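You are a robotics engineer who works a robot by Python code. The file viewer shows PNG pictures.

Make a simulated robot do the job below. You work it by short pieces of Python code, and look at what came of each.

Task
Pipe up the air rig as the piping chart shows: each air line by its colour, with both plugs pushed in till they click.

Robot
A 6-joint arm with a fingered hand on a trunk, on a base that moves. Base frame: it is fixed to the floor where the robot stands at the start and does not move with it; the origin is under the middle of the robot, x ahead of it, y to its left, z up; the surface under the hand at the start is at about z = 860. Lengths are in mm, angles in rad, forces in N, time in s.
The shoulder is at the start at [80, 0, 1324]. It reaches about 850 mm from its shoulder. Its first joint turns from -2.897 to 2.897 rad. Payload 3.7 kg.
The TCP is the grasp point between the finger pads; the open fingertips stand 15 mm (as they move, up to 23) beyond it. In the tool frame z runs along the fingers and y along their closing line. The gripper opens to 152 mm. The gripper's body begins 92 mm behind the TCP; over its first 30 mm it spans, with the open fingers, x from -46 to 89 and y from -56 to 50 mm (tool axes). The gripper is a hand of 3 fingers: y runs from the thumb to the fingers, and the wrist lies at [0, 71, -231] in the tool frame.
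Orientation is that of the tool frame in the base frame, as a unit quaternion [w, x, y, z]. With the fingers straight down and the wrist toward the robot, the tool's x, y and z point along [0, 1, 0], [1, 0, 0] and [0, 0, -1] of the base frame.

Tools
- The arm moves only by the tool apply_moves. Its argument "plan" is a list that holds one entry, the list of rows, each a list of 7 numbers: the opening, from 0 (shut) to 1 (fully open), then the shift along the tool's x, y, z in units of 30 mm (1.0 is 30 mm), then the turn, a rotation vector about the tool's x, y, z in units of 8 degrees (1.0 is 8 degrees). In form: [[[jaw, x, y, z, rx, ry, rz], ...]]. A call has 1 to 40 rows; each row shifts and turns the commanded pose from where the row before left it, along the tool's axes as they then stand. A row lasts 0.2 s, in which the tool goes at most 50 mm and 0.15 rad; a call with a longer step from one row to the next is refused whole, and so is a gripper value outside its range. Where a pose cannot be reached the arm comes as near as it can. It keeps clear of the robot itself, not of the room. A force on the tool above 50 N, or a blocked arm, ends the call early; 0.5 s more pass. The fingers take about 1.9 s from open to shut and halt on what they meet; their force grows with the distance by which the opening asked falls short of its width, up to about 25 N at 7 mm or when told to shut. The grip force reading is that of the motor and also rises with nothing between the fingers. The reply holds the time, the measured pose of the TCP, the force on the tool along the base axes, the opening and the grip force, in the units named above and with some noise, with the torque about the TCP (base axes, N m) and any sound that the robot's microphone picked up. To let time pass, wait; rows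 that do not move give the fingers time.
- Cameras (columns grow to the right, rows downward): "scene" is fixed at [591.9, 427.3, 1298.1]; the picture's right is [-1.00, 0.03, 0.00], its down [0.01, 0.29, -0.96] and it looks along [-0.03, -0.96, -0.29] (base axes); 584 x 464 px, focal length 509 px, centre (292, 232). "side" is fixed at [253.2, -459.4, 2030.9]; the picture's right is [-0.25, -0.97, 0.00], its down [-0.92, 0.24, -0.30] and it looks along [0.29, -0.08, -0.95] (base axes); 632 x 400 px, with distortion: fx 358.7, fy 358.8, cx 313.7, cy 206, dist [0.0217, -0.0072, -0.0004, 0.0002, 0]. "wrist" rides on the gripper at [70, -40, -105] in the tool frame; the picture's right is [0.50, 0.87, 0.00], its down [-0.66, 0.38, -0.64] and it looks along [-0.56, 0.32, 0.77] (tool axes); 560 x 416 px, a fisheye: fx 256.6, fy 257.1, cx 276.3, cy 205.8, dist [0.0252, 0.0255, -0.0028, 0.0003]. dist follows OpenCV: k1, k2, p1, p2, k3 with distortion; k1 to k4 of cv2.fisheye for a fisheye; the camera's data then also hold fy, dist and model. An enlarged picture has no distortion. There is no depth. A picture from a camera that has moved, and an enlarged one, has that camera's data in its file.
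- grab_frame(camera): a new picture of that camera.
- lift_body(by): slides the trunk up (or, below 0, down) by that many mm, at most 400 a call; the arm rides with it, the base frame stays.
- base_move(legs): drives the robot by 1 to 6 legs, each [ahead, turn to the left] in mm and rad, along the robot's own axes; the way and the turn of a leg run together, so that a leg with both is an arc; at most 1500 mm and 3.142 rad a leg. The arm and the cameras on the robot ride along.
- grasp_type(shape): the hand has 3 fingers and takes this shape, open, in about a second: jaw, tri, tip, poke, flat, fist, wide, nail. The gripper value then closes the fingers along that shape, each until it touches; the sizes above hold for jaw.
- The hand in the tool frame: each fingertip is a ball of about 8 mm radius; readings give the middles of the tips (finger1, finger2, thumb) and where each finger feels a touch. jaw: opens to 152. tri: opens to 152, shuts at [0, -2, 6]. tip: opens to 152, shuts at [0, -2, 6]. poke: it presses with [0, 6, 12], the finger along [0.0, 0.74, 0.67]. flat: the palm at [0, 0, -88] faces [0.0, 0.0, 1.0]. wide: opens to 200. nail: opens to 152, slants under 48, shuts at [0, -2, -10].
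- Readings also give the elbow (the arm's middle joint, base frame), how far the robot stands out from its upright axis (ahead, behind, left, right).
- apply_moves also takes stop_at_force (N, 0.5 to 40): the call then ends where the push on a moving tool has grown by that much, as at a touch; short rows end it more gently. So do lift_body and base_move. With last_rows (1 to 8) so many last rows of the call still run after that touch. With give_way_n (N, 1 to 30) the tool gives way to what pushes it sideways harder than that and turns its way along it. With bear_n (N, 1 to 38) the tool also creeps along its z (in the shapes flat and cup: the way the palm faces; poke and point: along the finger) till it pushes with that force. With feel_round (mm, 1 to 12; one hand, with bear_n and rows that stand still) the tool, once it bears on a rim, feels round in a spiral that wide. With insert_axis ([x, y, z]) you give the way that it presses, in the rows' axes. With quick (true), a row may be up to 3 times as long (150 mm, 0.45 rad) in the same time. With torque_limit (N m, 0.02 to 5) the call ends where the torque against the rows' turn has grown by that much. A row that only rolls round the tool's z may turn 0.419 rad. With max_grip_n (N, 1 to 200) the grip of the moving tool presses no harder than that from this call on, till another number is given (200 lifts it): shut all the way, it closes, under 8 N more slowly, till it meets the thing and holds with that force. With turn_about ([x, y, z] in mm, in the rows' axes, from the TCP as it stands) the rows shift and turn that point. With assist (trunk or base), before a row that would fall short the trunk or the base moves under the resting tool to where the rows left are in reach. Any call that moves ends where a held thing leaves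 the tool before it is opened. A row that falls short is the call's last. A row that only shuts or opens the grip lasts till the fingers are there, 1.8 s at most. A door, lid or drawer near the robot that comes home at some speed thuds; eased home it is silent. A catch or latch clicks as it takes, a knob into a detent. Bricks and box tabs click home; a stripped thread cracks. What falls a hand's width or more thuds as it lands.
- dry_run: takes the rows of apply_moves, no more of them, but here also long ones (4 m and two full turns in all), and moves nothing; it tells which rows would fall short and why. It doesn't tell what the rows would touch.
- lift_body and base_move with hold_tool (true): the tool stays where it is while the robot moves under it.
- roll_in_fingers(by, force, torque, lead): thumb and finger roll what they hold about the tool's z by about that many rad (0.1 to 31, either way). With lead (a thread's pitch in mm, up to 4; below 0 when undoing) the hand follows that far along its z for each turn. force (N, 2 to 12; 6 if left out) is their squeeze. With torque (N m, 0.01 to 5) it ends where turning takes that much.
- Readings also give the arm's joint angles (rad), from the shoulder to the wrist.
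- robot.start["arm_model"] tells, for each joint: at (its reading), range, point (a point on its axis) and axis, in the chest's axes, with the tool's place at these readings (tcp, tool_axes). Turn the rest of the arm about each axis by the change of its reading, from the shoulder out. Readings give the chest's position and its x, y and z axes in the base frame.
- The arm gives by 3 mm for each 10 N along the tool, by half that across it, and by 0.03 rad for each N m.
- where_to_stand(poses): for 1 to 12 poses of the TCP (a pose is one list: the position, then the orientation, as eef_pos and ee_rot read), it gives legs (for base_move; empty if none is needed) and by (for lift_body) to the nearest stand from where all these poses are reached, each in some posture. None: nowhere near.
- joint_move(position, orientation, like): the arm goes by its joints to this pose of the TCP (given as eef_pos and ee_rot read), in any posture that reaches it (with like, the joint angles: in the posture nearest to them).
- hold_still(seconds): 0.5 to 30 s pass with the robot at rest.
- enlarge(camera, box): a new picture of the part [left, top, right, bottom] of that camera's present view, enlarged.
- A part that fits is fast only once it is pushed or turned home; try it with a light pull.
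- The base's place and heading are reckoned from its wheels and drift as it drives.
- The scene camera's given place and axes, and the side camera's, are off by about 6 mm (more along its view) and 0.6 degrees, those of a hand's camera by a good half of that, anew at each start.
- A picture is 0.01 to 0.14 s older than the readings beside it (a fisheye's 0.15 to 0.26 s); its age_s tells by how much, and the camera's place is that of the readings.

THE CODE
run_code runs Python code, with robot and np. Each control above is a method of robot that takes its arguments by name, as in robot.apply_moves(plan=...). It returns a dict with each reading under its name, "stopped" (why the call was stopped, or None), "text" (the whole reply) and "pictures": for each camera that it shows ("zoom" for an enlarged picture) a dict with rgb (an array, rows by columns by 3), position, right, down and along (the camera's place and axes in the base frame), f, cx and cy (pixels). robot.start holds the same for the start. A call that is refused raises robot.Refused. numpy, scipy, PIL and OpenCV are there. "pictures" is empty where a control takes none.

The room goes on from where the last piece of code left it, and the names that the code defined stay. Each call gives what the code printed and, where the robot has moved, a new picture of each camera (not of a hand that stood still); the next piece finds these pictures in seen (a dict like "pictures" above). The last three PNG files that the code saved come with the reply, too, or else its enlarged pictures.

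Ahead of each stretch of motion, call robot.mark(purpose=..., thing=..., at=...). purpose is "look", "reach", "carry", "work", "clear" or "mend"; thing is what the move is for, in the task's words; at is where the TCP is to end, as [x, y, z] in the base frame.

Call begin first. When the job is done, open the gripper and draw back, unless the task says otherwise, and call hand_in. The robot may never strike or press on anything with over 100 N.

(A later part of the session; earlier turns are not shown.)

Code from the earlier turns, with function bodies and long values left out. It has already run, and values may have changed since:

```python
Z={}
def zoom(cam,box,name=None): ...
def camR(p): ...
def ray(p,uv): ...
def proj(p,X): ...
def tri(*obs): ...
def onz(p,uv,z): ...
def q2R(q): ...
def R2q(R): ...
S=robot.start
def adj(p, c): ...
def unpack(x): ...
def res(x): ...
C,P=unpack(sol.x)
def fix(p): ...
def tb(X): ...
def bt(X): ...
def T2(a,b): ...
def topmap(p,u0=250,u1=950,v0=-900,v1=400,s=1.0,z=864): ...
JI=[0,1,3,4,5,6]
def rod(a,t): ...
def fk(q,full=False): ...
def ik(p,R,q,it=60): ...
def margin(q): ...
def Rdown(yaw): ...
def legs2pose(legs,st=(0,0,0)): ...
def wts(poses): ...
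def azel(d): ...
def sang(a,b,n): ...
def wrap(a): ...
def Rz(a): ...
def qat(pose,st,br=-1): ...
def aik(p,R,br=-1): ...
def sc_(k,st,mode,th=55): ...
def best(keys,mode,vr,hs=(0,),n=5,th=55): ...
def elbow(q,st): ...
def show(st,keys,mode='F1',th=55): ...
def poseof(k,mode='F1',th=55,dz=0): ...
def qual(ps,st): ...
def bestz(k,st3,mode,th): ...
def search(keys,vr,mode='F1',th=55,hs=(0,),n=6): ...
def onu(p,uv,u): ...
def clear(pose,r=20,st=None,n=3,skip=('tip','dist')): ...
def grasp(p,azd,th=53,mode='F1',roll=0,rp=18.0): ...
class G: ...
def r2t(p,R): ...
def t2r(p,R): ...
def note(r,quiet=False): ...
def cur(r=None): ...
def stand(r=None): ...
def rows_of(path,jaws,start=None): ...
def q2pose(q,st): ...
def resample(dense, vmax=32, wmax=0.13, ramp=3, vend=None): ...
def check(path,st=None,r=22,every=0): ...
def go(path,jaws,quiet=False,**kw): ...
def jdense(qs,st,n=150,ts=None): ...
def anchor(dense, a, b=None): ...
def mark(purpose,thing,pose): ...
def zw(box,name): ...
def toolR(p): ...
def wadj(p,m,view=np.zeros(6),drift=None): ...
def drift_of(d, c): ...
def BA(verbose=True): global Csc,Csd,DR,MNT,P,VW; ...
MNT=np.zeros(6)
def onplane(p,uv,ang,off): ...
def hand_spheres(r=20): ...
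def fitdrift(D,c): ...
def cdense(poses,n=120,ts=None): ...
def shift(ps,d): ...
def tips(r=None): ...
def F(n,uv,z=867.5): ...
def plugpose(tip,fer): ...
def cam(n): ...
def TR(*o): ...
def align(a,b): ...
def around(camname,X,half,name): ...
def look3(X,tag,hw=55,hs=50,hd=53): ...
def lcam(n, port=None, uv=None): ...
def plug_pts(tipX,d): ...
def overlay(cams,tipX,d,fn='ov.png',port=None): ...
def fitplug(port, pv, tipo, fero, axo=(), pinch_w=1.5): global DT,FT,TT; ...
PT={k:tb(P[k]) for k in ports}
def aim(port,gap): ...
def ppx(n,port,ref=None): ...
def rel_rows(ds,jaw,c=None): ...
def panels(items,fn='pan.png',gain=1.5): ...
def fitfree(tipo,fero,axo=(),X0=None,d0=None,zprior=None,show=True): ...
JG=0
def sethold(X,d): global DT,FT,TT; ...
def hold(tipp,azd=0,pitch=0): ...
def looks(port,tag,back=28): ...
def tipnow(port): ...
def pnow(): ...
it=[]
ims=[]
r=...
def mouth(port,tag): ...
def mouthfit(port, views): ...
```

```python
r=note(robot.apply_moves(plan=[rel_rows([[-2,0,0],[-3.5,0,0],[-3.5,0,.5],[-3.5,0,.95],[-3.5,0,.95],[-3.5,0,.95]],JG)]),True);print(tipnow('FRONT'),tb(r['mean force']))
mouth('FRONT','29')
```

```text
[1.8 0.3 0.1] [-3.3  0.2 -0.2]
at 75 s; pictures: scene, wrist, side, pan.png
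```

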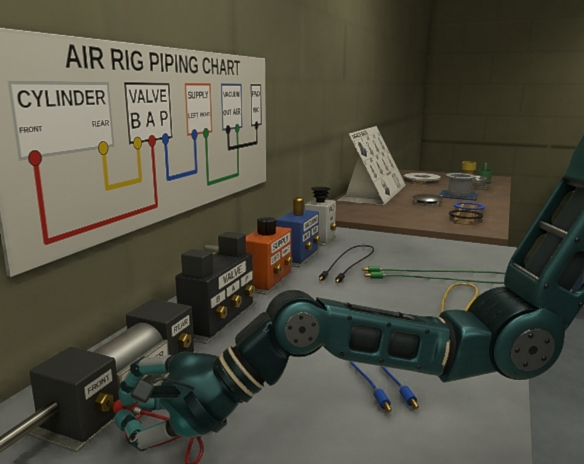

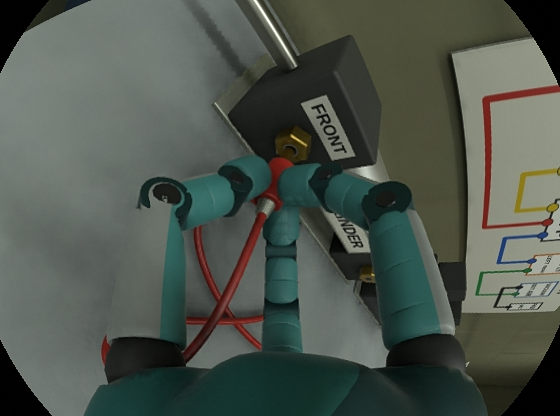

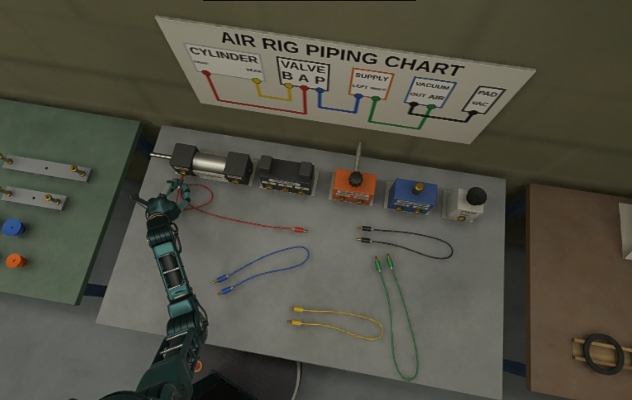

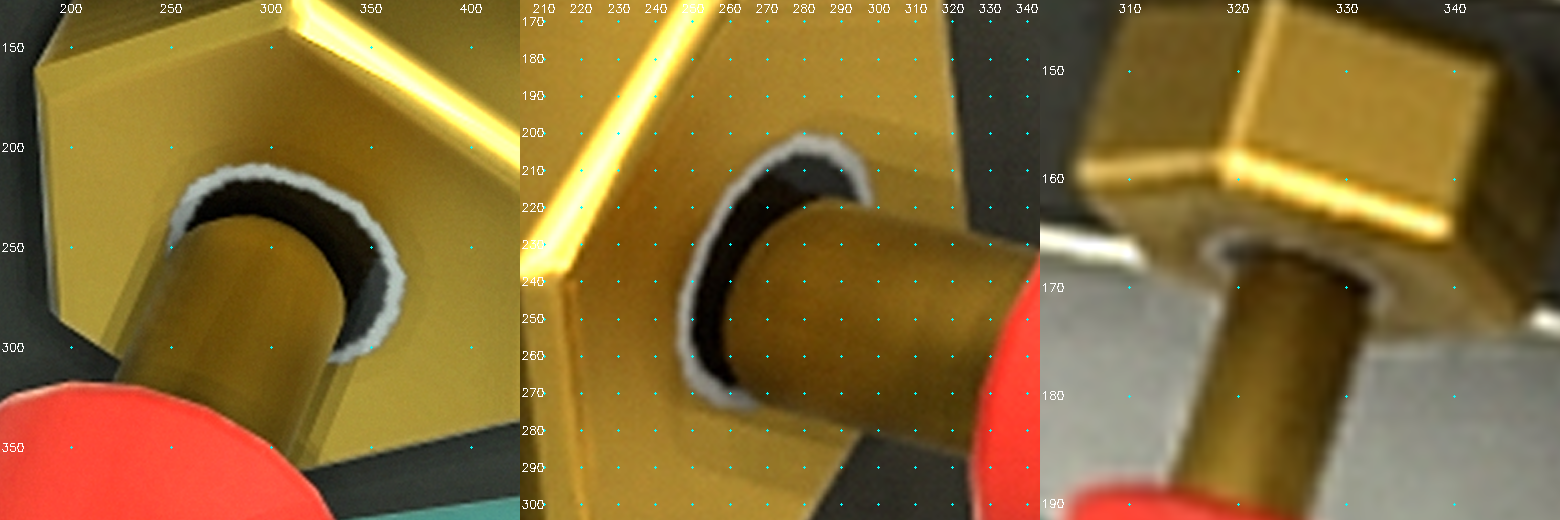

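```python
r=note(robot.apply_moves(plan=[rel_rows([[-1.8,0,0.2],[-3.3,0,.6],[-3.3,0,.6],[-3.3,0,.6]],JG)]),True);print(tipnow('FRONT'),tb(r['mean force']))
mouth('FRONT','30')
```

```text
[1.  0.8 0.7] [-0.2  0.  -0.6]
at 76 s; pictures: scene, wrist, side, pan.png
```

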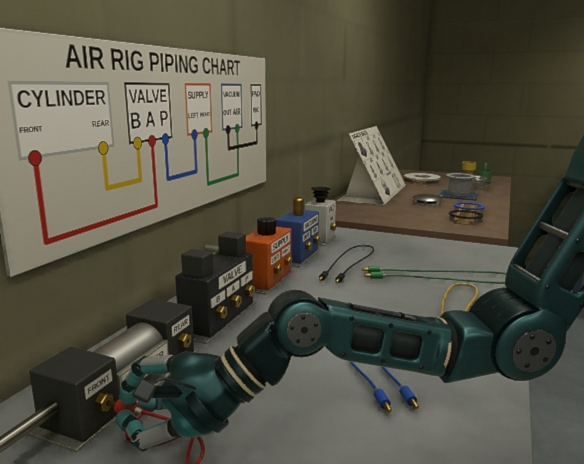

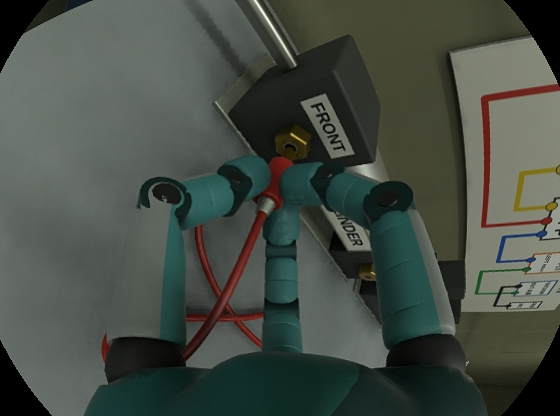

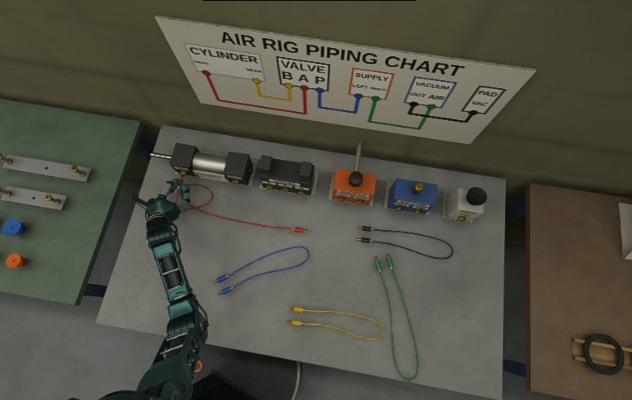

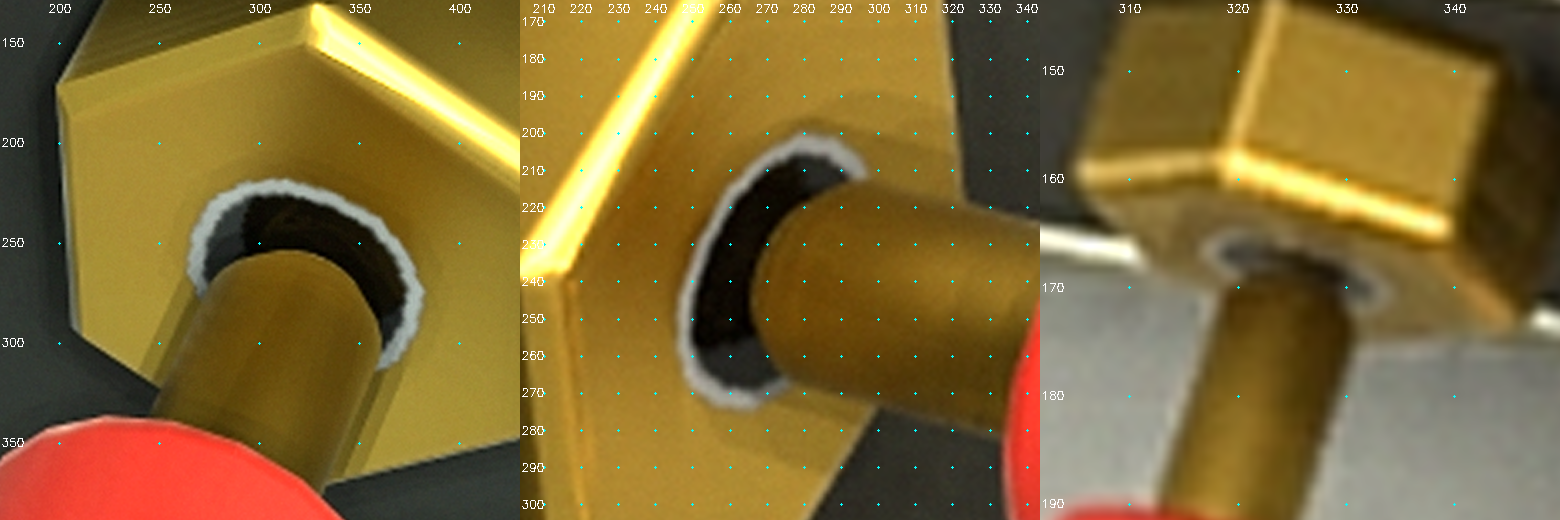

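```python
x=mouthfit('FRONT',{'w30_':((323.5,270),[(307,320),(288.4,360)]),'sc_30':((273.5,237),[(300,243.7),(320,249.3)]),'sd_30':((325.5,168),[(324.3,172),(319.7,189)])})
```

```text
w30_ normal [-0.0, 0.75, -0.66] offset -0.47
sc_30 normal [-0.01, 0.66, -0.75] offset -0.08
sd_30 normal [-0.03, 0.91, 0.41] offset 0.06
dv,dz [-0.19, 0.34] res [ 0.9 -1.5 -0.3]
at 76 s; pictures: none, as the robot has not moved
```

```python
def pushsteps(port,steps,lim=5.5,first=(0,0)):
    ims=[]
    for i,s in enumerate(steps):
        dv,dz=first if i==0 else (0,0)
        r=note(robot.apply_moves(plan=[rel_rows([[s/2,dv,dz],[s,dv,dz],[s,dv,dz],[s,dv,dz]],JG)]),True)
        Fm=tb(r.get('mean force',r['force']));print(i,tipnow(port),Fm,r['grip_force'],r['stopped'],{k:r[k] for k in r if k not in S and k not in ('mean force','touch','text','pictures') and not k.startswith('joints')})
        around('scene',PT[port]+[-22,0,0],50,'sc_p%d'%i);ims.append('sc_p%d'%i)
        if -Fm[0]>lim or r['stopped']: break
    c=proj(cam(ims[-1]),bt(PT[port]+[-20,0,0]))[0];h=np.linalg.norm(c-proj(cam(ims[-1]),bt(PT[port]+[12,0,0]))[0])
    panels([(n,c,h) for n in ims[-3:]],'p2.png')
    return r
r=pushsteps('FRONT',[3,3,3,3,3,3],first=(-.1,0))
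```

```text
0 [2.1 1.1 2.9] [-2.2  0.1 -0.4] 12.2 None {}
1 [2.5 1.1 2.7] [-6.9 -0.1 -0.6] 12.2 None {}
at 79 s; pictures: scene, wrist, side, p2.png
```

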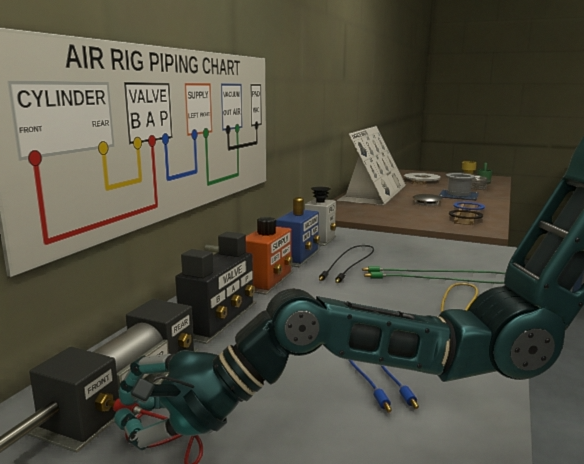

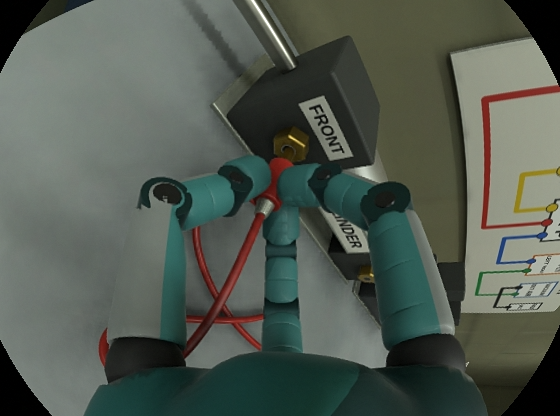

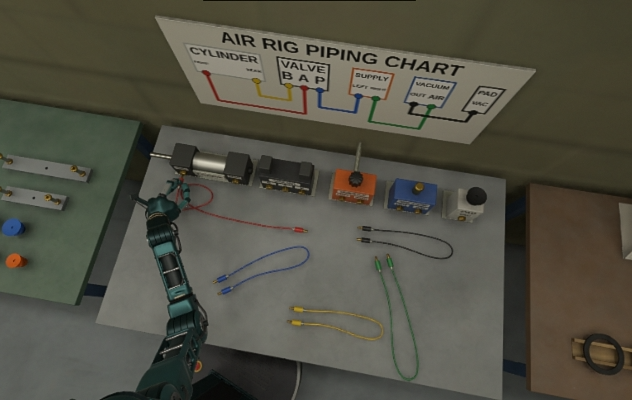

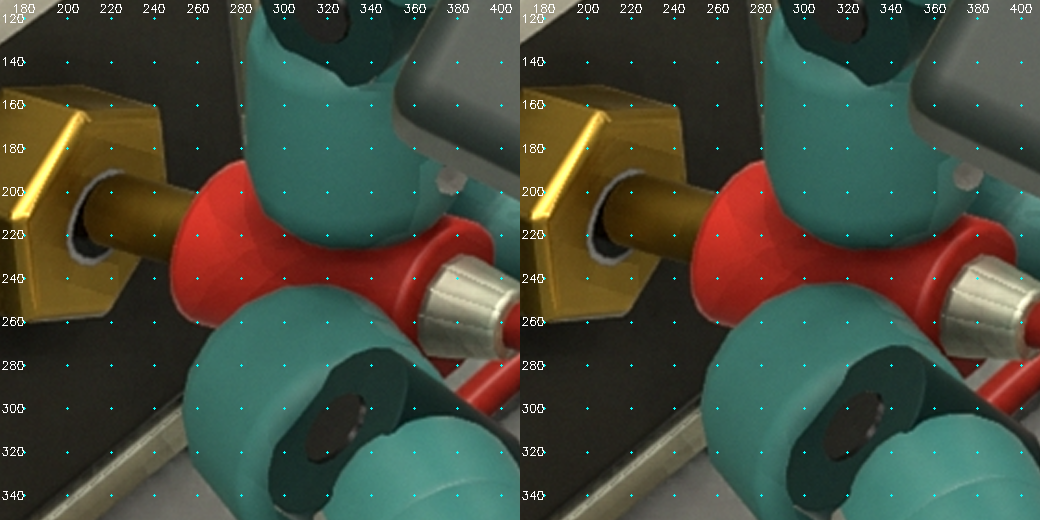

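```python
c=cur();axis=[float(x) for x in c[1].T@np.array([1.,0,0])]
r=note(robot.apply_moves(plan=[[[JG,0,0,0,0,0,0]]*3],bear_n=5,feel_round=2.5,insert_axis=axis));print(r['text']);print(tipnow('FRONT'),pnow())
looks('FRONT','31',back=20)
```

```text
t 81.3 stop stopped in row 3: it sank and bears again, or is held from two sides; the commanded pose is now the measured one tcp [763.8 203.4 914.2] F [-2.4 -0.  -0.4] w 17.1 gf 12.1 q [-50.  20.  83.  13. -51.  67.]
{'mean force': [-2.46, 1.46, 0.07], 'touch': [[0.8, -0.3, 5.3], [-10.0, 2.7, 4.4], [-2.6, -11.0, 5.4]], "joints allow a turn about the tool's z of": [1.047, -5.061], 'the tool went since the first touch': [4.9, -1.3, -1.5], 'stopped in row 3': 'it sank and bears again, or is held from two sides; the commanded pose is now the measured one'}
t: 81.3
eef_pos: [776.3, -134.3, 914.2]
ee_rot: [0.258, 0.838, 0.024, 0.481]
force: [-2.2, 1.0, -0.4]
mean force: [-2.46, 1.46, 0.07]
wrist_torque: [0.01, 0.02, -0.01]
grip_width: 17.1
grip_force: 12.1
shape: jaw
fingertips: [[6.2, 2.9, 2.0], [-13.3, 8.7, 5.0], [0.6, -15.7, 5.2]]
touch: [[0.8, -0.3, 5.3], [-10.0, 2.7, 4.4], [-2.6, -11.0, 5.4]]
joint angles: [-0.869, 0.351, 0.0, 1.443, 0.234, -0.895, 1.175]
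elbow: [309.9, -124.5, 1016.6]
joints allow a turn about the tool's z of: [1.047, -5.061]
the tool went since the first touch: [4.9, -1.3, -1.5]
trunk travel left (down, up): [-684.0, 156.0]
robot x, y, heading: [104.0, -78.7, -0.781]
stands out: [533.0, 268.0, 500.0, 304.0]
chest position: [103.9, -79.9, 1323.3]
chest axes: [[0.7084, -0.7059, 0.0005], [0.7059, 0.7084, 0.0001], [-0.0004, 0.0002, 1.0]]
stopped in row 3: it sank and bears again, or is held from two sides; the commanded pose is now the measured one
[8.2 1.2 1. ] [0.5 0.6]
w31_ [[325.0, 207.0], [341.0, 169.0], [227.0, 408.0]]
sc_31 [[223.0, 216.0], [189.0, 206.0], [380.0, 264.0]]
sd_31 [[326.0, 167.0], [327.0, 153.0], [303.0, 238.0]]
at 81 s; pictures: scene, wrist, side, pan.png
```

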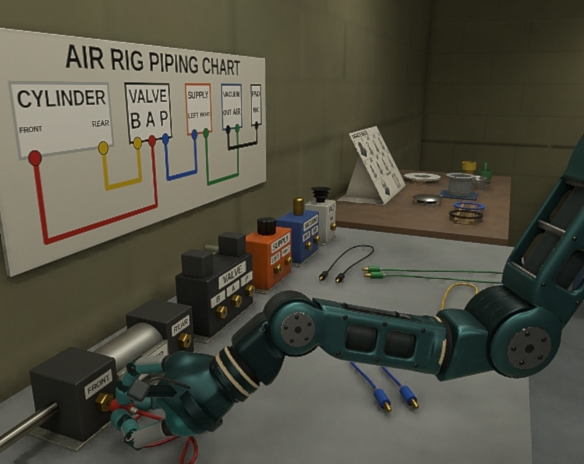

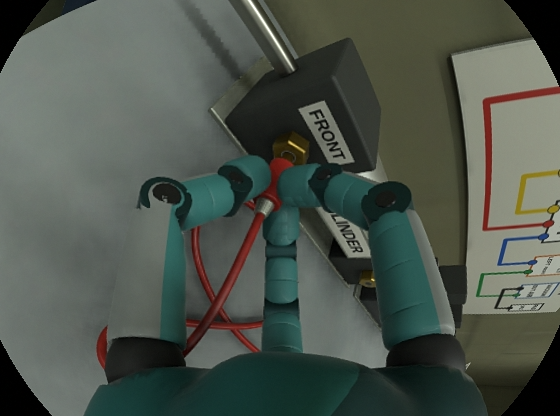

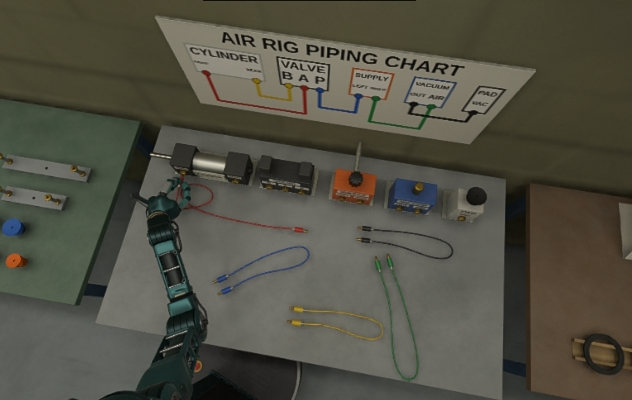

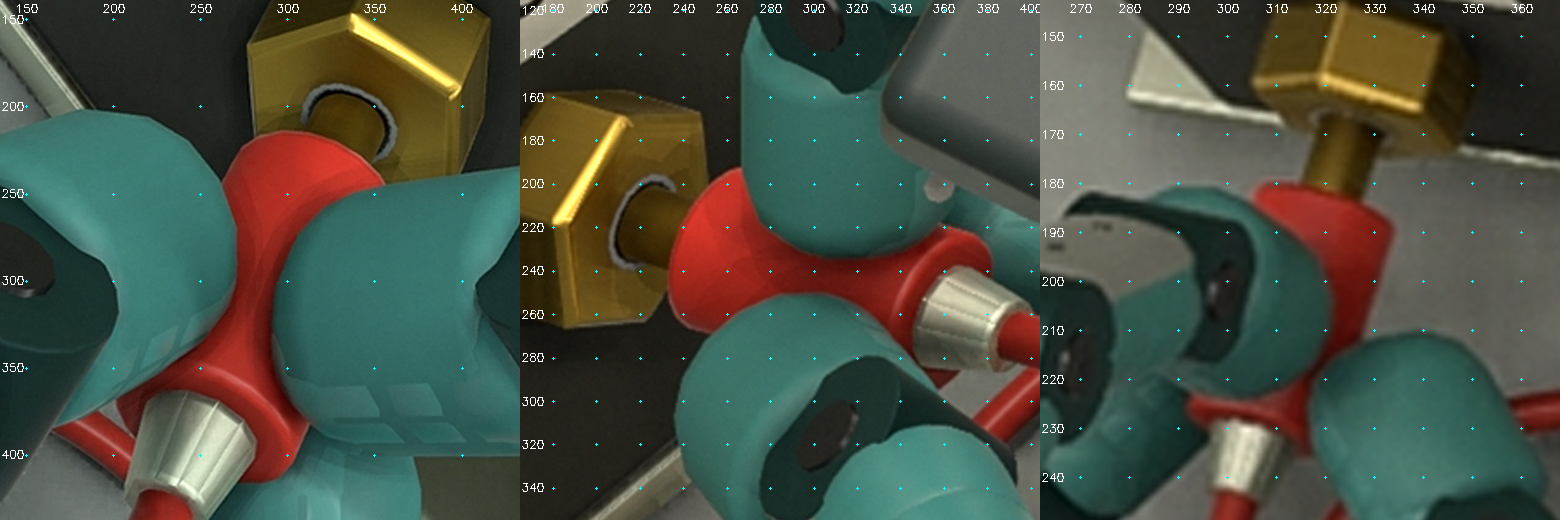

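```python
r=pushsteps('FRONT',[3,3,3,3,3,3,3],lim=11);print(r['text'])
```

```text
0 [8.8 0.3 0.6] [-5.6  0.1 -0.1] 11.6 None {}
1 [12.4  1.7 -0.9] [-4.9  0.3  0.5] 11.9 None {}
2 [12.2  0.7 -0.5] [-7.7 -0.9  0.7] 12.2 None {}
3 [13.7  0.8  0.1] [-11.2  -0.3   1. ] 12.2 None {}
t: 86.5
eef_pos: [781.0, -137.1, 913.3]
ee_rot: [0.257, 0.838, 0.026, 0.481]
force: [-10.7, 4.4, 1.5]
mean force: [-10.26, 4.42, 1.04]
wrist_torque: [0.04, 0.04, -0.03]
grip_width: 18.0
grip_force: 12.2
shape: jaw
fingertips: [[6.2, 2.9, 2.0], [-13.3, 8.7, 5.0], [-0.2, -14.9, 4.9]]
touch: [[2.0, 0.8, 5.8], [-10.9, 2.9, 5.4], [-2.2, -11.4, 5.6]]
joint angles: [-0.86, 0.375, 0.0, 1.401, 0.246, -0.887, 1.159]
elbow: [322.0, -125.6, 1020.4]
joints allow a turn about the tool's z of: [1.047, -5.061]
trunk travel left (down, up): [-684.0, 156.0]
robot x, y, heading: [103.9, -78.6, -0.781]
stands out: [539.0, 268.0, 503.0, 304.0]
chest position: [101.7, -80.0, 1322.2]
chest axes: [[0.7085, -0.7057, 0.002], [0.7057, 0.7085, 0.0008], [-0.002, 0.0009, 1.0]]
at 86 s; pictures: scene, wrist, side, p2.png
```

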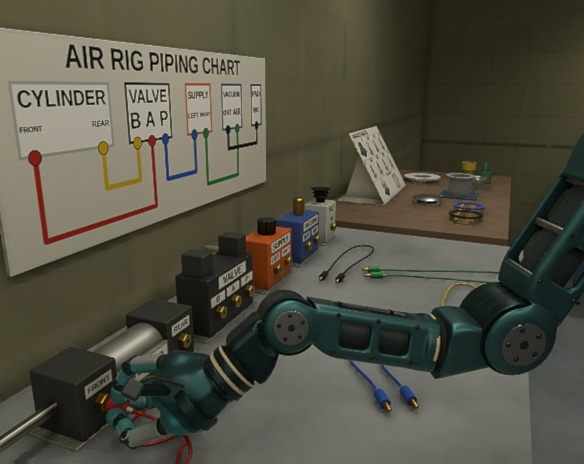

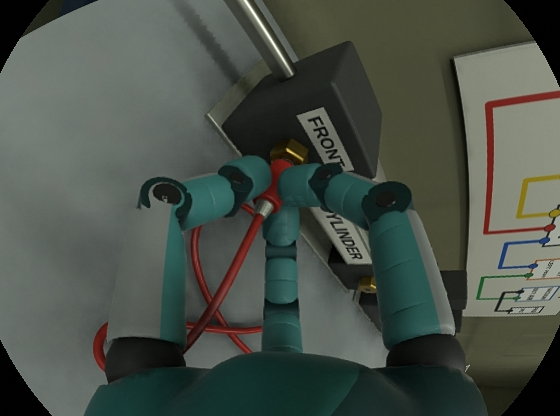

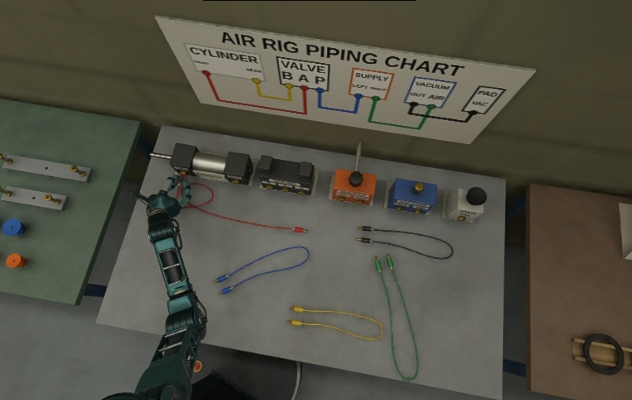

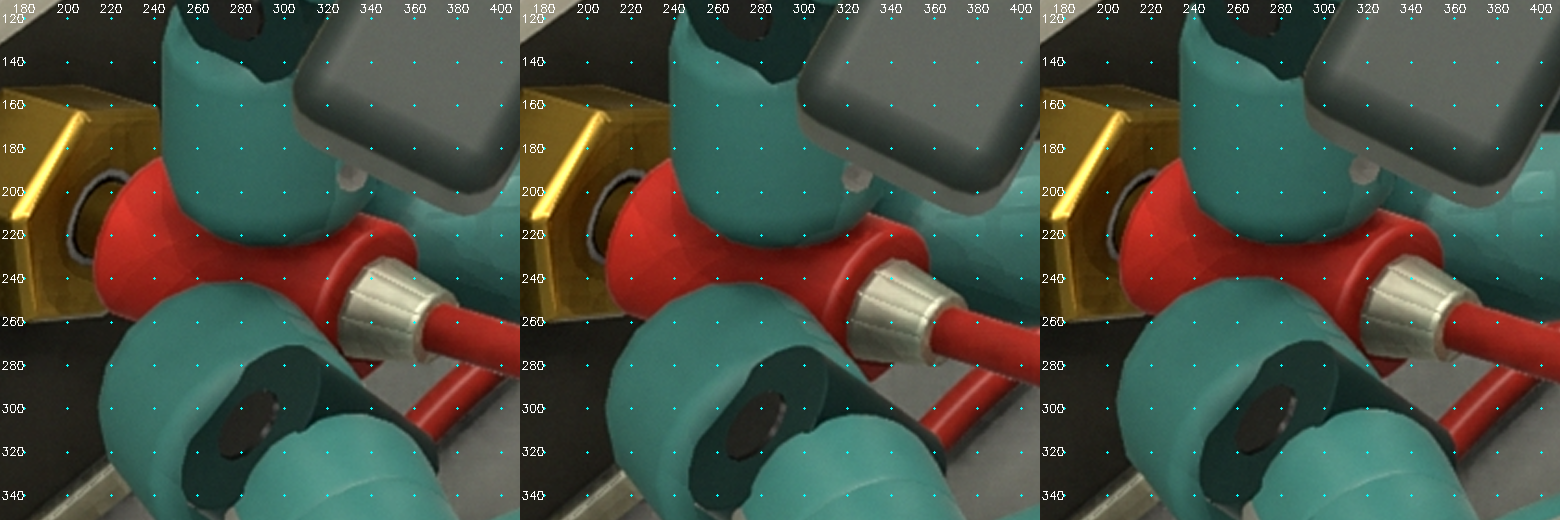

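```python
def heard(r): return [l for l in r['text'].split('\n') if 'click' in l.lower() or 'sound' in l.lower() or 'thud' in l.lower()]
def pushsteps(port,steps,lim=5.5,first=(0,0)):
    ims=[]
    for i,s in enumerate(steps):
        dv,dz=first if i==0 else (0,0)
        r=note(robot.apply_moves(plan=[rel_rows([[s/2,dv,dz],[s,dv,dz],[s,dv,dz],[s,dv,dz]],JG)]),True)
        Fm=tb(r.get('mean force',r['force']));print(i,tipnow(port),Fm,r['grip_force'],r['stopped'],heard(r))
        around('scene',PT[port]+[-22,0,0],50,'sc_p%d'%i);ims.append('sc_p%d'%i)
        if -Fm[0]>lim or r['stopped'] or heard(r): break
    c=proj(cam(ims[-1]),bt(PT[port]+[-20,0,0]))[0];h=np.linalg.norm(c-proj(cam(ims[-1]),bt(PT[port]+[12,0,0]))[0])
    panels([(n,c,h) for n in ims[-3:]],'p2.png')
    return r
r=pushsteps('FRONT',[3,3,3,3],lim=20);print(r['text'])
```

```text
0 [15.6  1.5  1. ] [-13.2  -0.5   1.7] 11.7 None []
1 [20.1  1.6 -0.1] [-13.8   0.2   1.4] 12.2 None []
2 [23.3  2.9  0.6] [-13.6  -0.5   1.3] 12.3 None []
3 [24.5  1.9  1.6] [-14.3   0.    2.2] 11.9 None []
t: 91.7
eef_pos: [791.3, -140.6, 915.0]
ee_rot: [0.255, 0.839, 0.025, 0.48]
force: [-12.0, 6.0, 2.8]
mean force: [-12.99, 5.99, 2.18]
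wrist_torque: [0.02, 0.11, 0.0]
grip_width: 19.2
grip_force: 11.9
shape: jaw
fingertips: [[5.1, 3.5, 0.4], [-13.8, 8.3, 5.3], [-0.2, -14.9, 4.9]]
touch: [[0.8, -0.3, 6.0], [-10.7, 3.2, 4.3], [-3.3, -10.0, 5.5]]
joint angles: [-0.845, 0.41, 0.0, 1.349, 0.267, -0.871, 1.134]
elbow: [329.8, -127.3, 1023.1]
joints allow a turn about the tool's z of: [0.873, -5.061]
trunk travel left (down, up): [-684.0, 156.0]
robot x, y, heading: [103.9, -78.6, -0.781]
stands out: [550.0, 268.0, 506.0, 304.0]
chest position: [102.1, -79.4, 1323.1]
chest axes: [[0.7085, -0.7057, 0.0026], [0.7057, 0.7085, 0.0011], [-0.0026, 0.0011, 1.0]]
at 92 s; pictures: scene, wrist, side, p2.png
```

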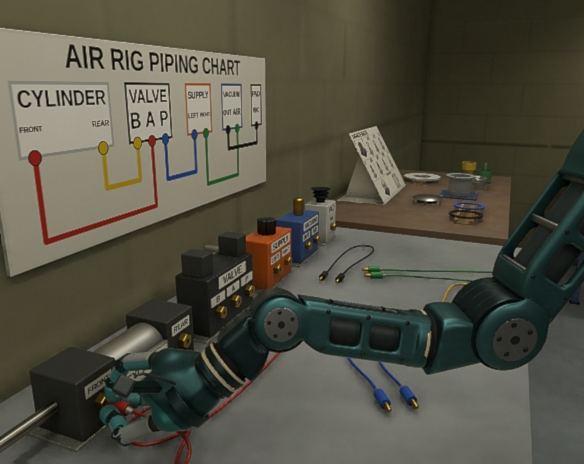

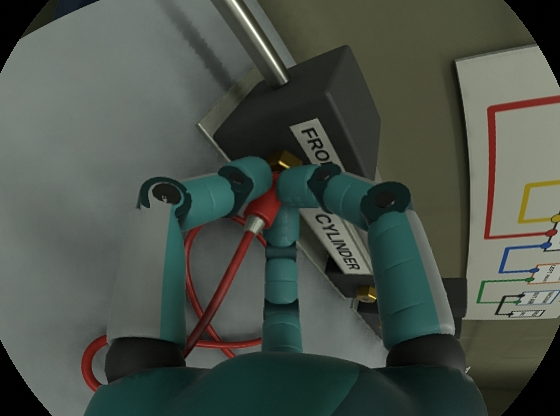

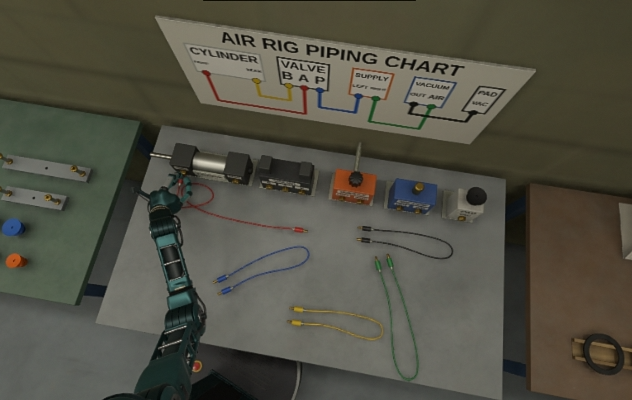

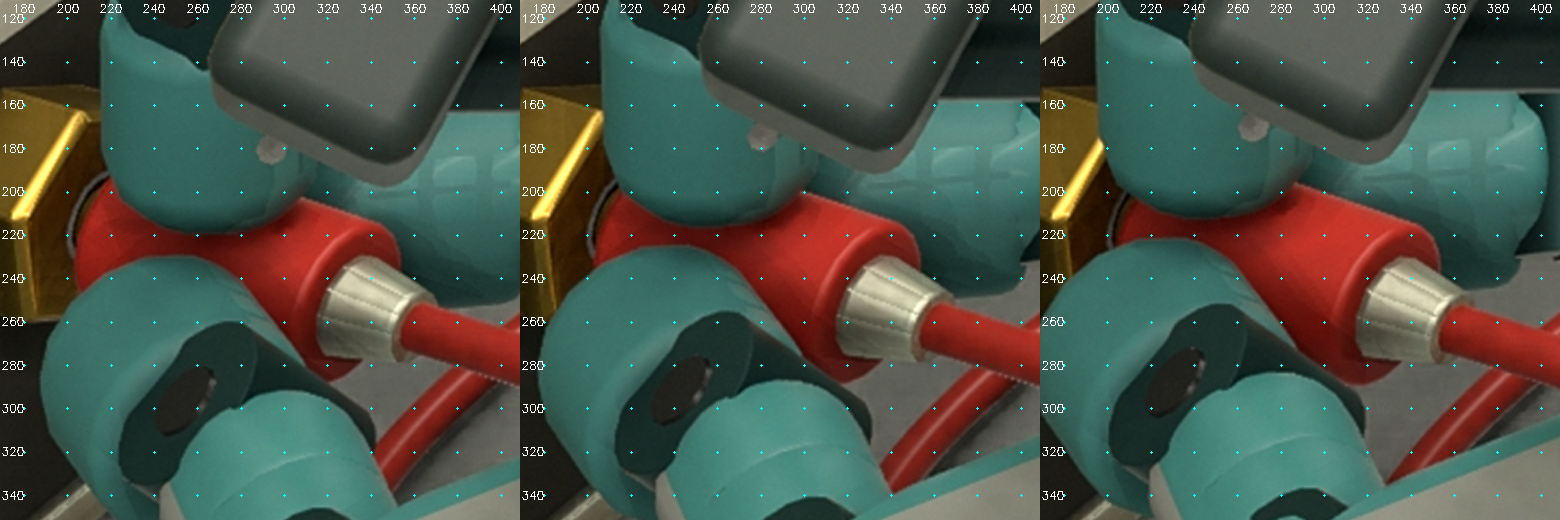

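```python
r=note(robot.apply_moves(plan=[rel_rows([[-4,0,0],[-8,0,0],[-9,0,0]],JG)]));
c=cur();JO2=0.185
G2=grasp([769.5,PT['FRONT'][1],900],0,65,rp=16)
path=[c,(c[0]*.6+G2[0]*.4,G2[1]),(c[0]*.15+G2[0]*.85,G2[1]),G2,G2]
r=go(path,JO2);print(tips())
looks('FRONT','32',back=20)
```

```text
t 92.8 stop None tcp [780.2 203.2 913.5] F [-0.6  2.9  2.2] w 17.5 gf 12.0 q [-49.  23.  79.  15. -50.  65.]
{'touch': [[0.0, 0.0, 4.4], [-11.2, 3.2, 6.1], [-3.3, -10.8, 5.3]], "joints allow a turn about the tool's z of": [0.873, -5.061]}
t 94.8 stop None tcp [767.3 202.1 911.7] F [-0.3  0.6  0. ] w 29.2 gf 0.1 q [-48.  21.  82.  17. -53.  64.]
{"joints allow a turn about the tool's z of": [1.047, -5.061]}
[[782.  202.2 928.5]
 [767.7 183.3 899.7]
 [768.7 221.5 899.1]]
w32_ [[326.0, 206.0], [333.0, 160.0], [219.0, 399.0]]
sc_32 [[223.0, 216.0], [179.0, 217.0], [374.0, 265.0]]
sd_32 [[326.0, 167.0], [331.0, 150.0], [309.0, 235.0]]
at 95 s; pictures: scene, wrist, side, pan.png
```

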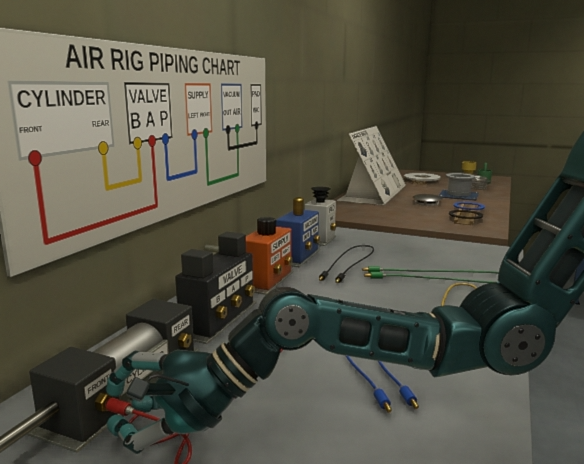

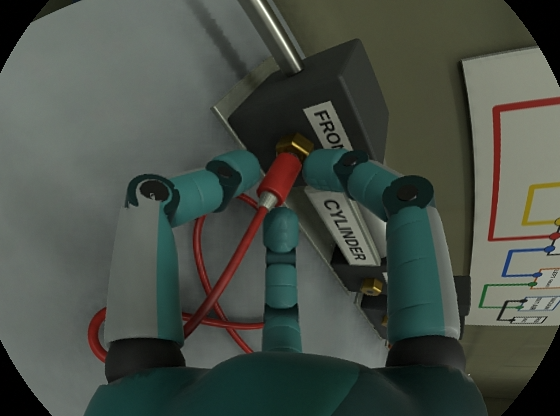

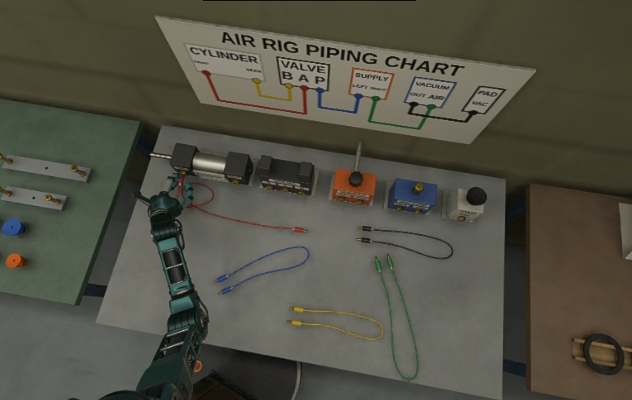

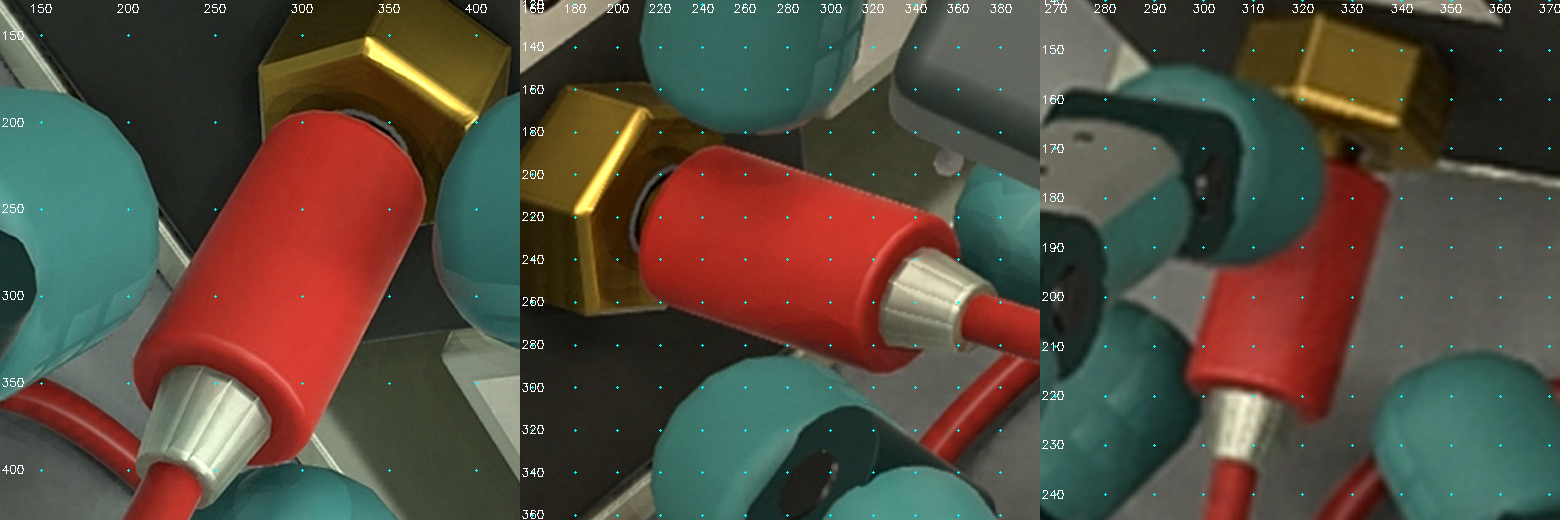

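```python
JG=0
r=note(robot.apply_moves(plan=[rel_rows([[1.5,0.5,0],[1.5,0.5,0],[1.5,0.5,0],[1.5,0.5,0]],JG)],max_grip_n=200));print(r['fingertips'],tips())
c=cur();TT=c[1].T@(PT['FRONT']+[12,0,0]-c[0]);DT=c[1].T@np.array([1.,0,0])
r=pushsteps('FRONT',[9,4,4,3,3,3],lim=26);print(r['text'])
```

```text
t 96.1 stop None tcp [768.  202.6 911.4] F [-0.  -0.1  1.5] w 15.0 gf 14.1 q [-48.  21.  81.  17. -53.  64.]
{'mean force': [-0.23, 0.27, 0.18], 'touch': [[5.5, 2.9, 10.2], None, [-2.2, -10.2, 5.3]], "joints allow a turn about the tool's z of": [1.047, -5.061]}
[[10.0, 5.6, 7.1], [-15.6, 9.0, 5.7], [-0.1, -17.4, 6.1]] [[779.3 202.7 918.8]
 [769.3 187.  900.8]
 [769.9 217.6 900.9]]
0 [14.3  0.4  0.6] [-11.5  -1.5   4.7] 24.8 None []
1 [18.7  0.4  2.1] [-13.   -0.7   6. ] 24.9 None []
2 [18.3 -0.2  0.6] [-16.1  -2.2   5.2] 24.8 None []
3 [21.7  0.6  2.3] [-19.1  -2.8   7.5] 24.9 None []
4 [27.5 -0.5  8.8] [-16.8  -2.1  12.6] 25.1 None []
5 [27.9 -0.7  8.8] [-17.7  -3.   15.8] 24.6 None []
t: 102.0
eef_pos: [794.0, -144.0, 920.0]
ee_rot: [0.246, 0.842, 0.037, 0.479]
force: [-18.8, 4.7, 15.7]
mean force: [-17.35, 4.71, 15.8]
wrist_torque: [0.0, 0.19, -0.13]
grip_width: 15.3
grip_force: 24.6
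shape: jaw
fingertips: [[-0.7, -1.5, -2.3], [-12.2, 6.4, 4.9], [0.1, -11.6, 4.5]]
touch: [[-2.8, -3.9, 4.7], [-12.3, 0.5, 10.8], [-2.6, -9.7, 5.3]]
joint angles: [-0.822, 0.433, 0.0, 1.333, 0.316, -0.909, 1.082]
elbow: [336.4, -129.4, 1028.4]
joints allow a turn about the tool's z of: [0.873, -4.887]
trunk travel left (down, up): [-684.0, 156.0]
robot x, y, heading: [103.9, -78.6, -0.781]
stands out: [555.0, 268.0, 504.0, 304.0]
chest position: [96.4, -80.0, 1323.6]
chest axes: [[0.7085, -0.7057, 0.0048], [0.7057, 0.7085, 0.0034], [-0.0058, 0.001, 1.0]]
at 102 s; pictures: scene, wrist, side, p2.png
```

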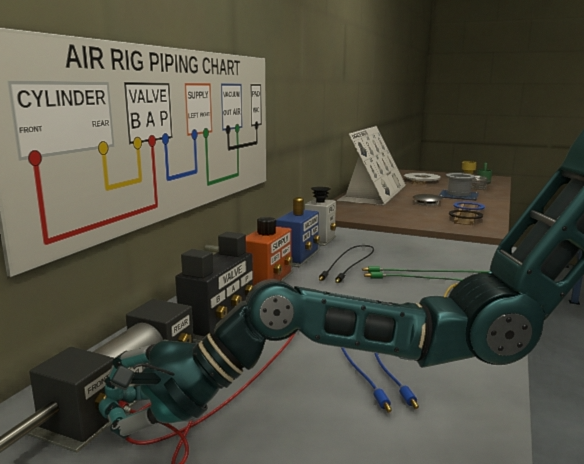

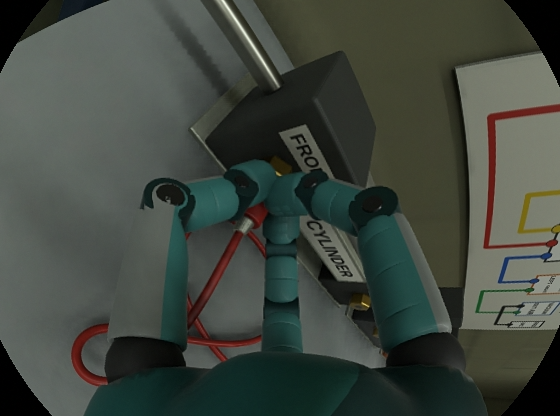

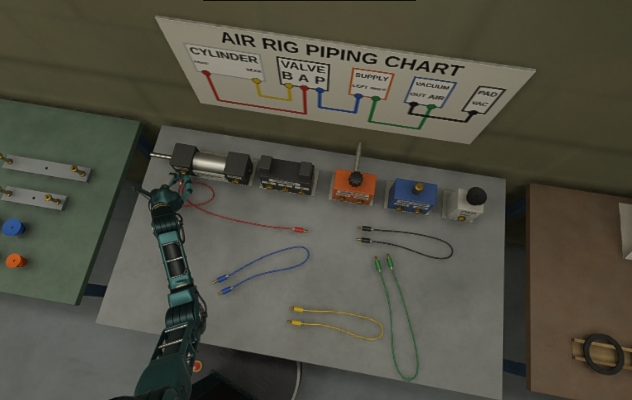

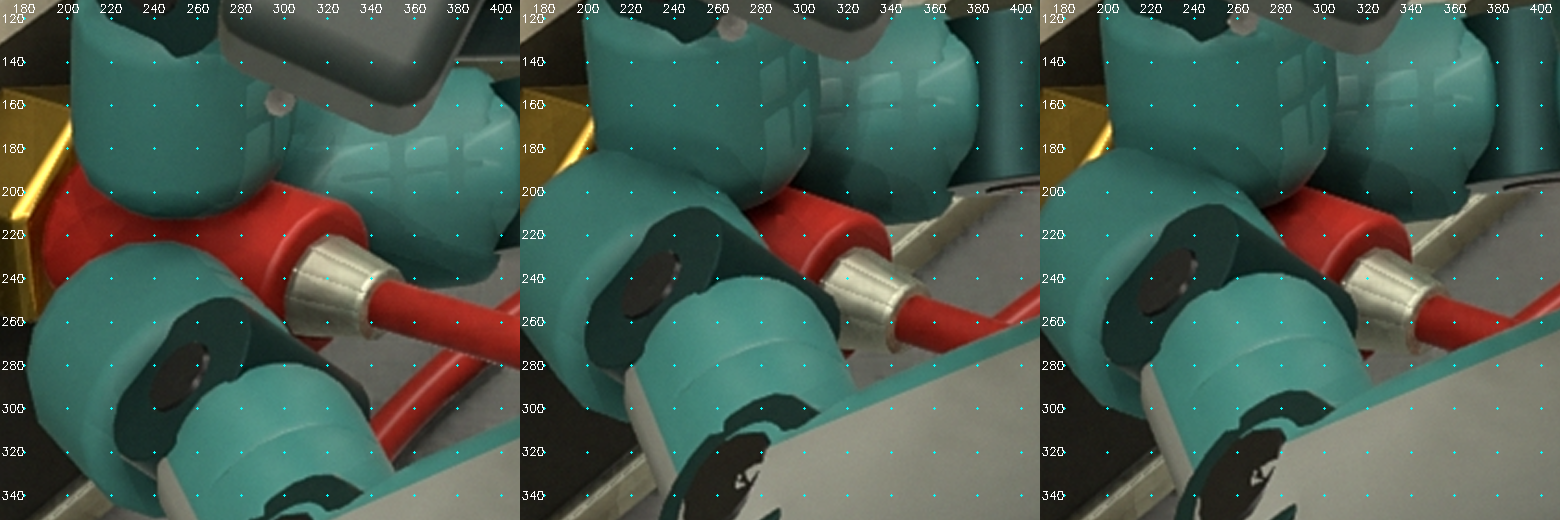

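```python
LOG=[]
KNOWN=('t:','eef_pos','ee_rot','force','mean force','wrist_torque','grip_','shape','fingertips','touch','joint','elbow','trunk travel','robot x','stands out','chest ','taken')
def odd(r): return [l for l in r['text'].split('\n') if l.strip() and not l.startswith(KNOWN) and 'times; it has' not in l]
def note(r,quiet=False):
    G.last=r;LOG.append({k:v for k,v in r.items() if k!='pictures'});o=odd(r)
    if not quiet:
        p,R=cur();print('t',r['t'],'tcp',p,'F',tb(r.get('mean force',r['force'])),'w',r['grip_width'],'gf',r['grip_force'],'q',np.degrees(np.array(r['joint angles'])[JI]).round(0),'touch',r.get('touch'))
    if o: print('  >>',o)
    return r
def zoom(cam_,box,name=None):
    r=robot.enlarge(camera=cam_,box=[int(b) for b in box]);o=odd(r)
    if o: print('  >> (enlarge)',o)
    p=r['pictures']['zoom']
    if name: Z[name]=p
    return p
def around(camname,X,half,name):
    r=robot.grab_frame(camera=camname);o=odd(r)
    if o: print('  >> (frame)',o)
    base=r['pictures'][camname]
    p=wadj(base,MNT,drift=(G.dR,G.dt)) if camname=='wrist' else fix(base)
    uv=proj(p,bt(X))[0];H,W=base['rgb'].shape[:2];hy=half if camname=='wrist' else half*H/W
    x0=int(np.clip(uv[0]-half,0,W-2*half));y0=int(np.clip(uv[1]-hy,0,H-2*hy))
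    return zoom(camname,[x0,y0,x0+2*half,y0+2*hy],name)
r=note(robot.apply_moves(plan=[rel_rows([[-5,0,0],[-11,0,0],[-16,0,0],[-20,0,0],[-22,0,0],[-22,0,0]],[0,0,0,JO2,JO2,JO2])]));print(tips())
looks('FRONT','33',back=20)
```

```text
t 103.7 tcp [773.6 201.9 910.1] F [ 0.4 -0.1 -0.4] w 30.5 gf 0.0 q [-48.  22.  80.  17. -53.  63.] touch None
[[788.2 202.1 927.8]
 [774.2 181.3 896.7]
 [774.1 221.6 896.8]]
w33_ [[329.0, 198.0], [360.0, 133.0], [228.0, 370.0]]
sc_33 [[223.0, 216.0], [163.0, 201.0], [352.0, 263.0]]
sd_33 [[326.0, 167.0], [336.0, 140.0], [313.0, 225.0]]
at 104 s; pictures: scene, wrist, side, pan.png
```

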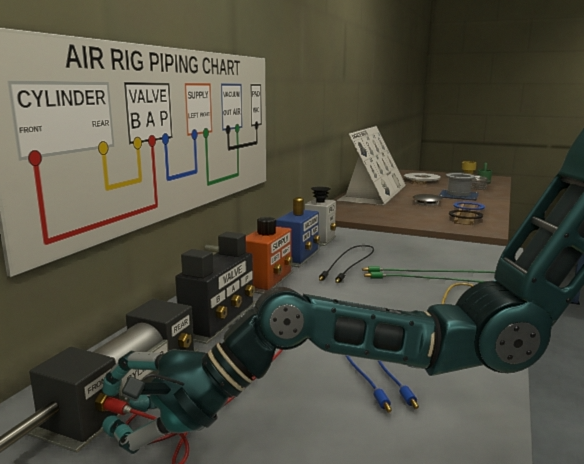

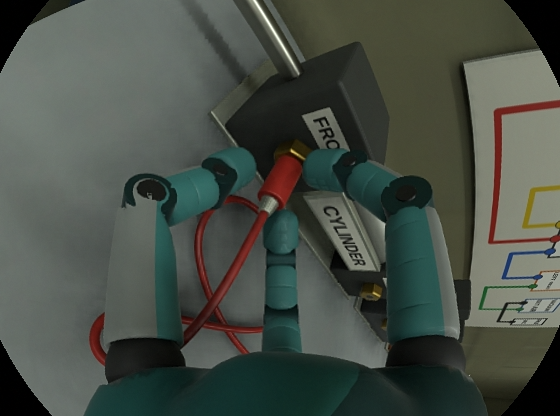

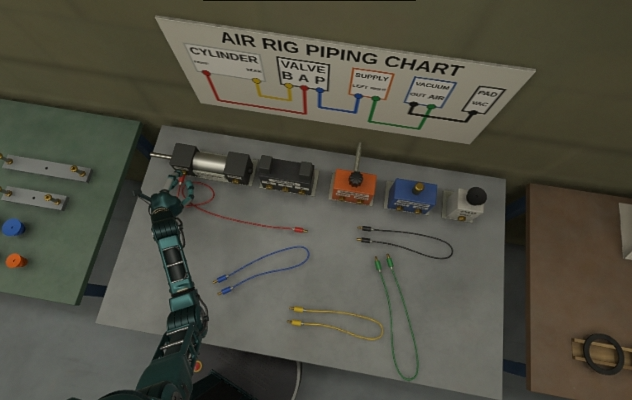

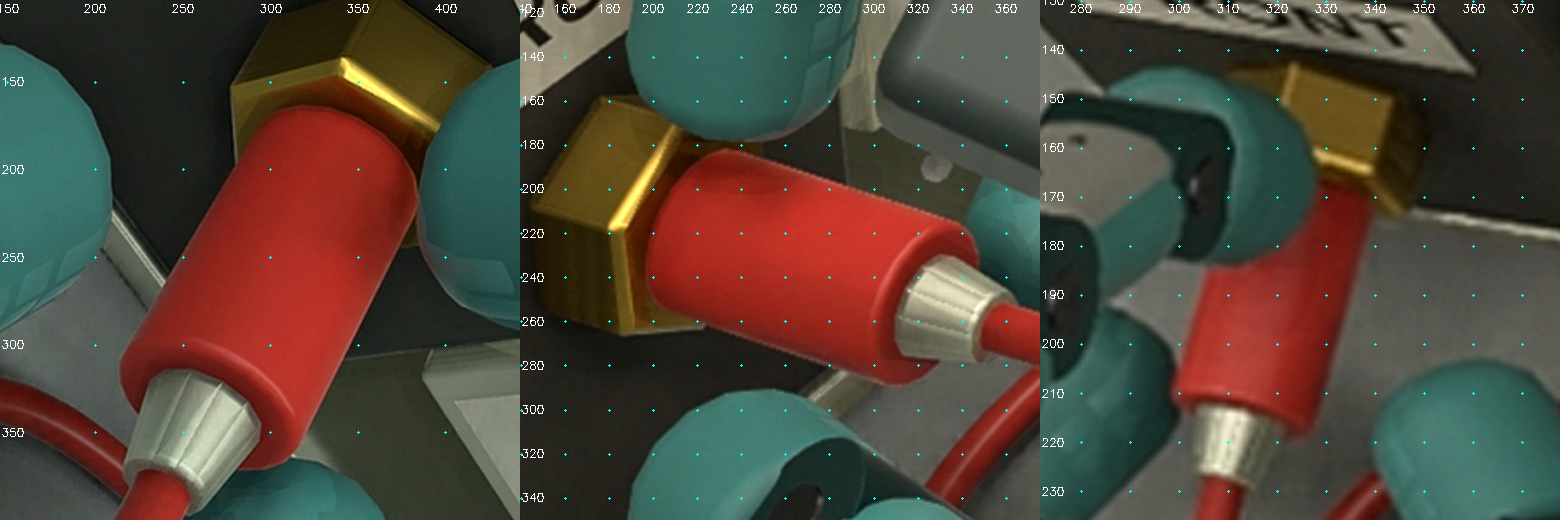

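```python
r=note(robot.apply_moves(plan=[rel_rows([[-1,0.8,1.5],[-1,0.8,1.5],[-1,0.8,1.5],[-1,0.8,1.5]],0)],max_grip_n=14))
around('scene',PT['FRONT']+[-22,0,0],50,'sc_a')
r=note(robot.apply_moves(plan=[rel_rows([[-2.5,0,0],[-5,0,0],[-7,0,0],[-7,0,0],[-7,0,0]],0)]))
around('scene',PT['FRONT']+[-22,0,0],50,'sc_b')
panels([(n,(280,230),110) for n in ('sc_a','sc_b')])
```

```text
t 105.0 tcp [772.4 203.1 911.8] F [ 0.1 -0.1  0.9] w 12.8 gf 9.3 q [-48.  22.  81.  17. -53.  64.] touch [[4.3, 2.6, 8.8], [-10.7, 4.0, 5.5], [-2.2, -10.1, 6.0]]
t 106.2 tcp [770.7 202.  912.7] F [10.8  2.5  2. ] w 11.6 gf 13.8 q [-48.  21.  82.  17. -53.  64.] touch [[2.8, 1.8, 9.1], [-11.1, 2.7, 6.6], [-2.5, -10.2, 6.2]]
at 106 s; pictures: scene, wrist, side, pan.png
```

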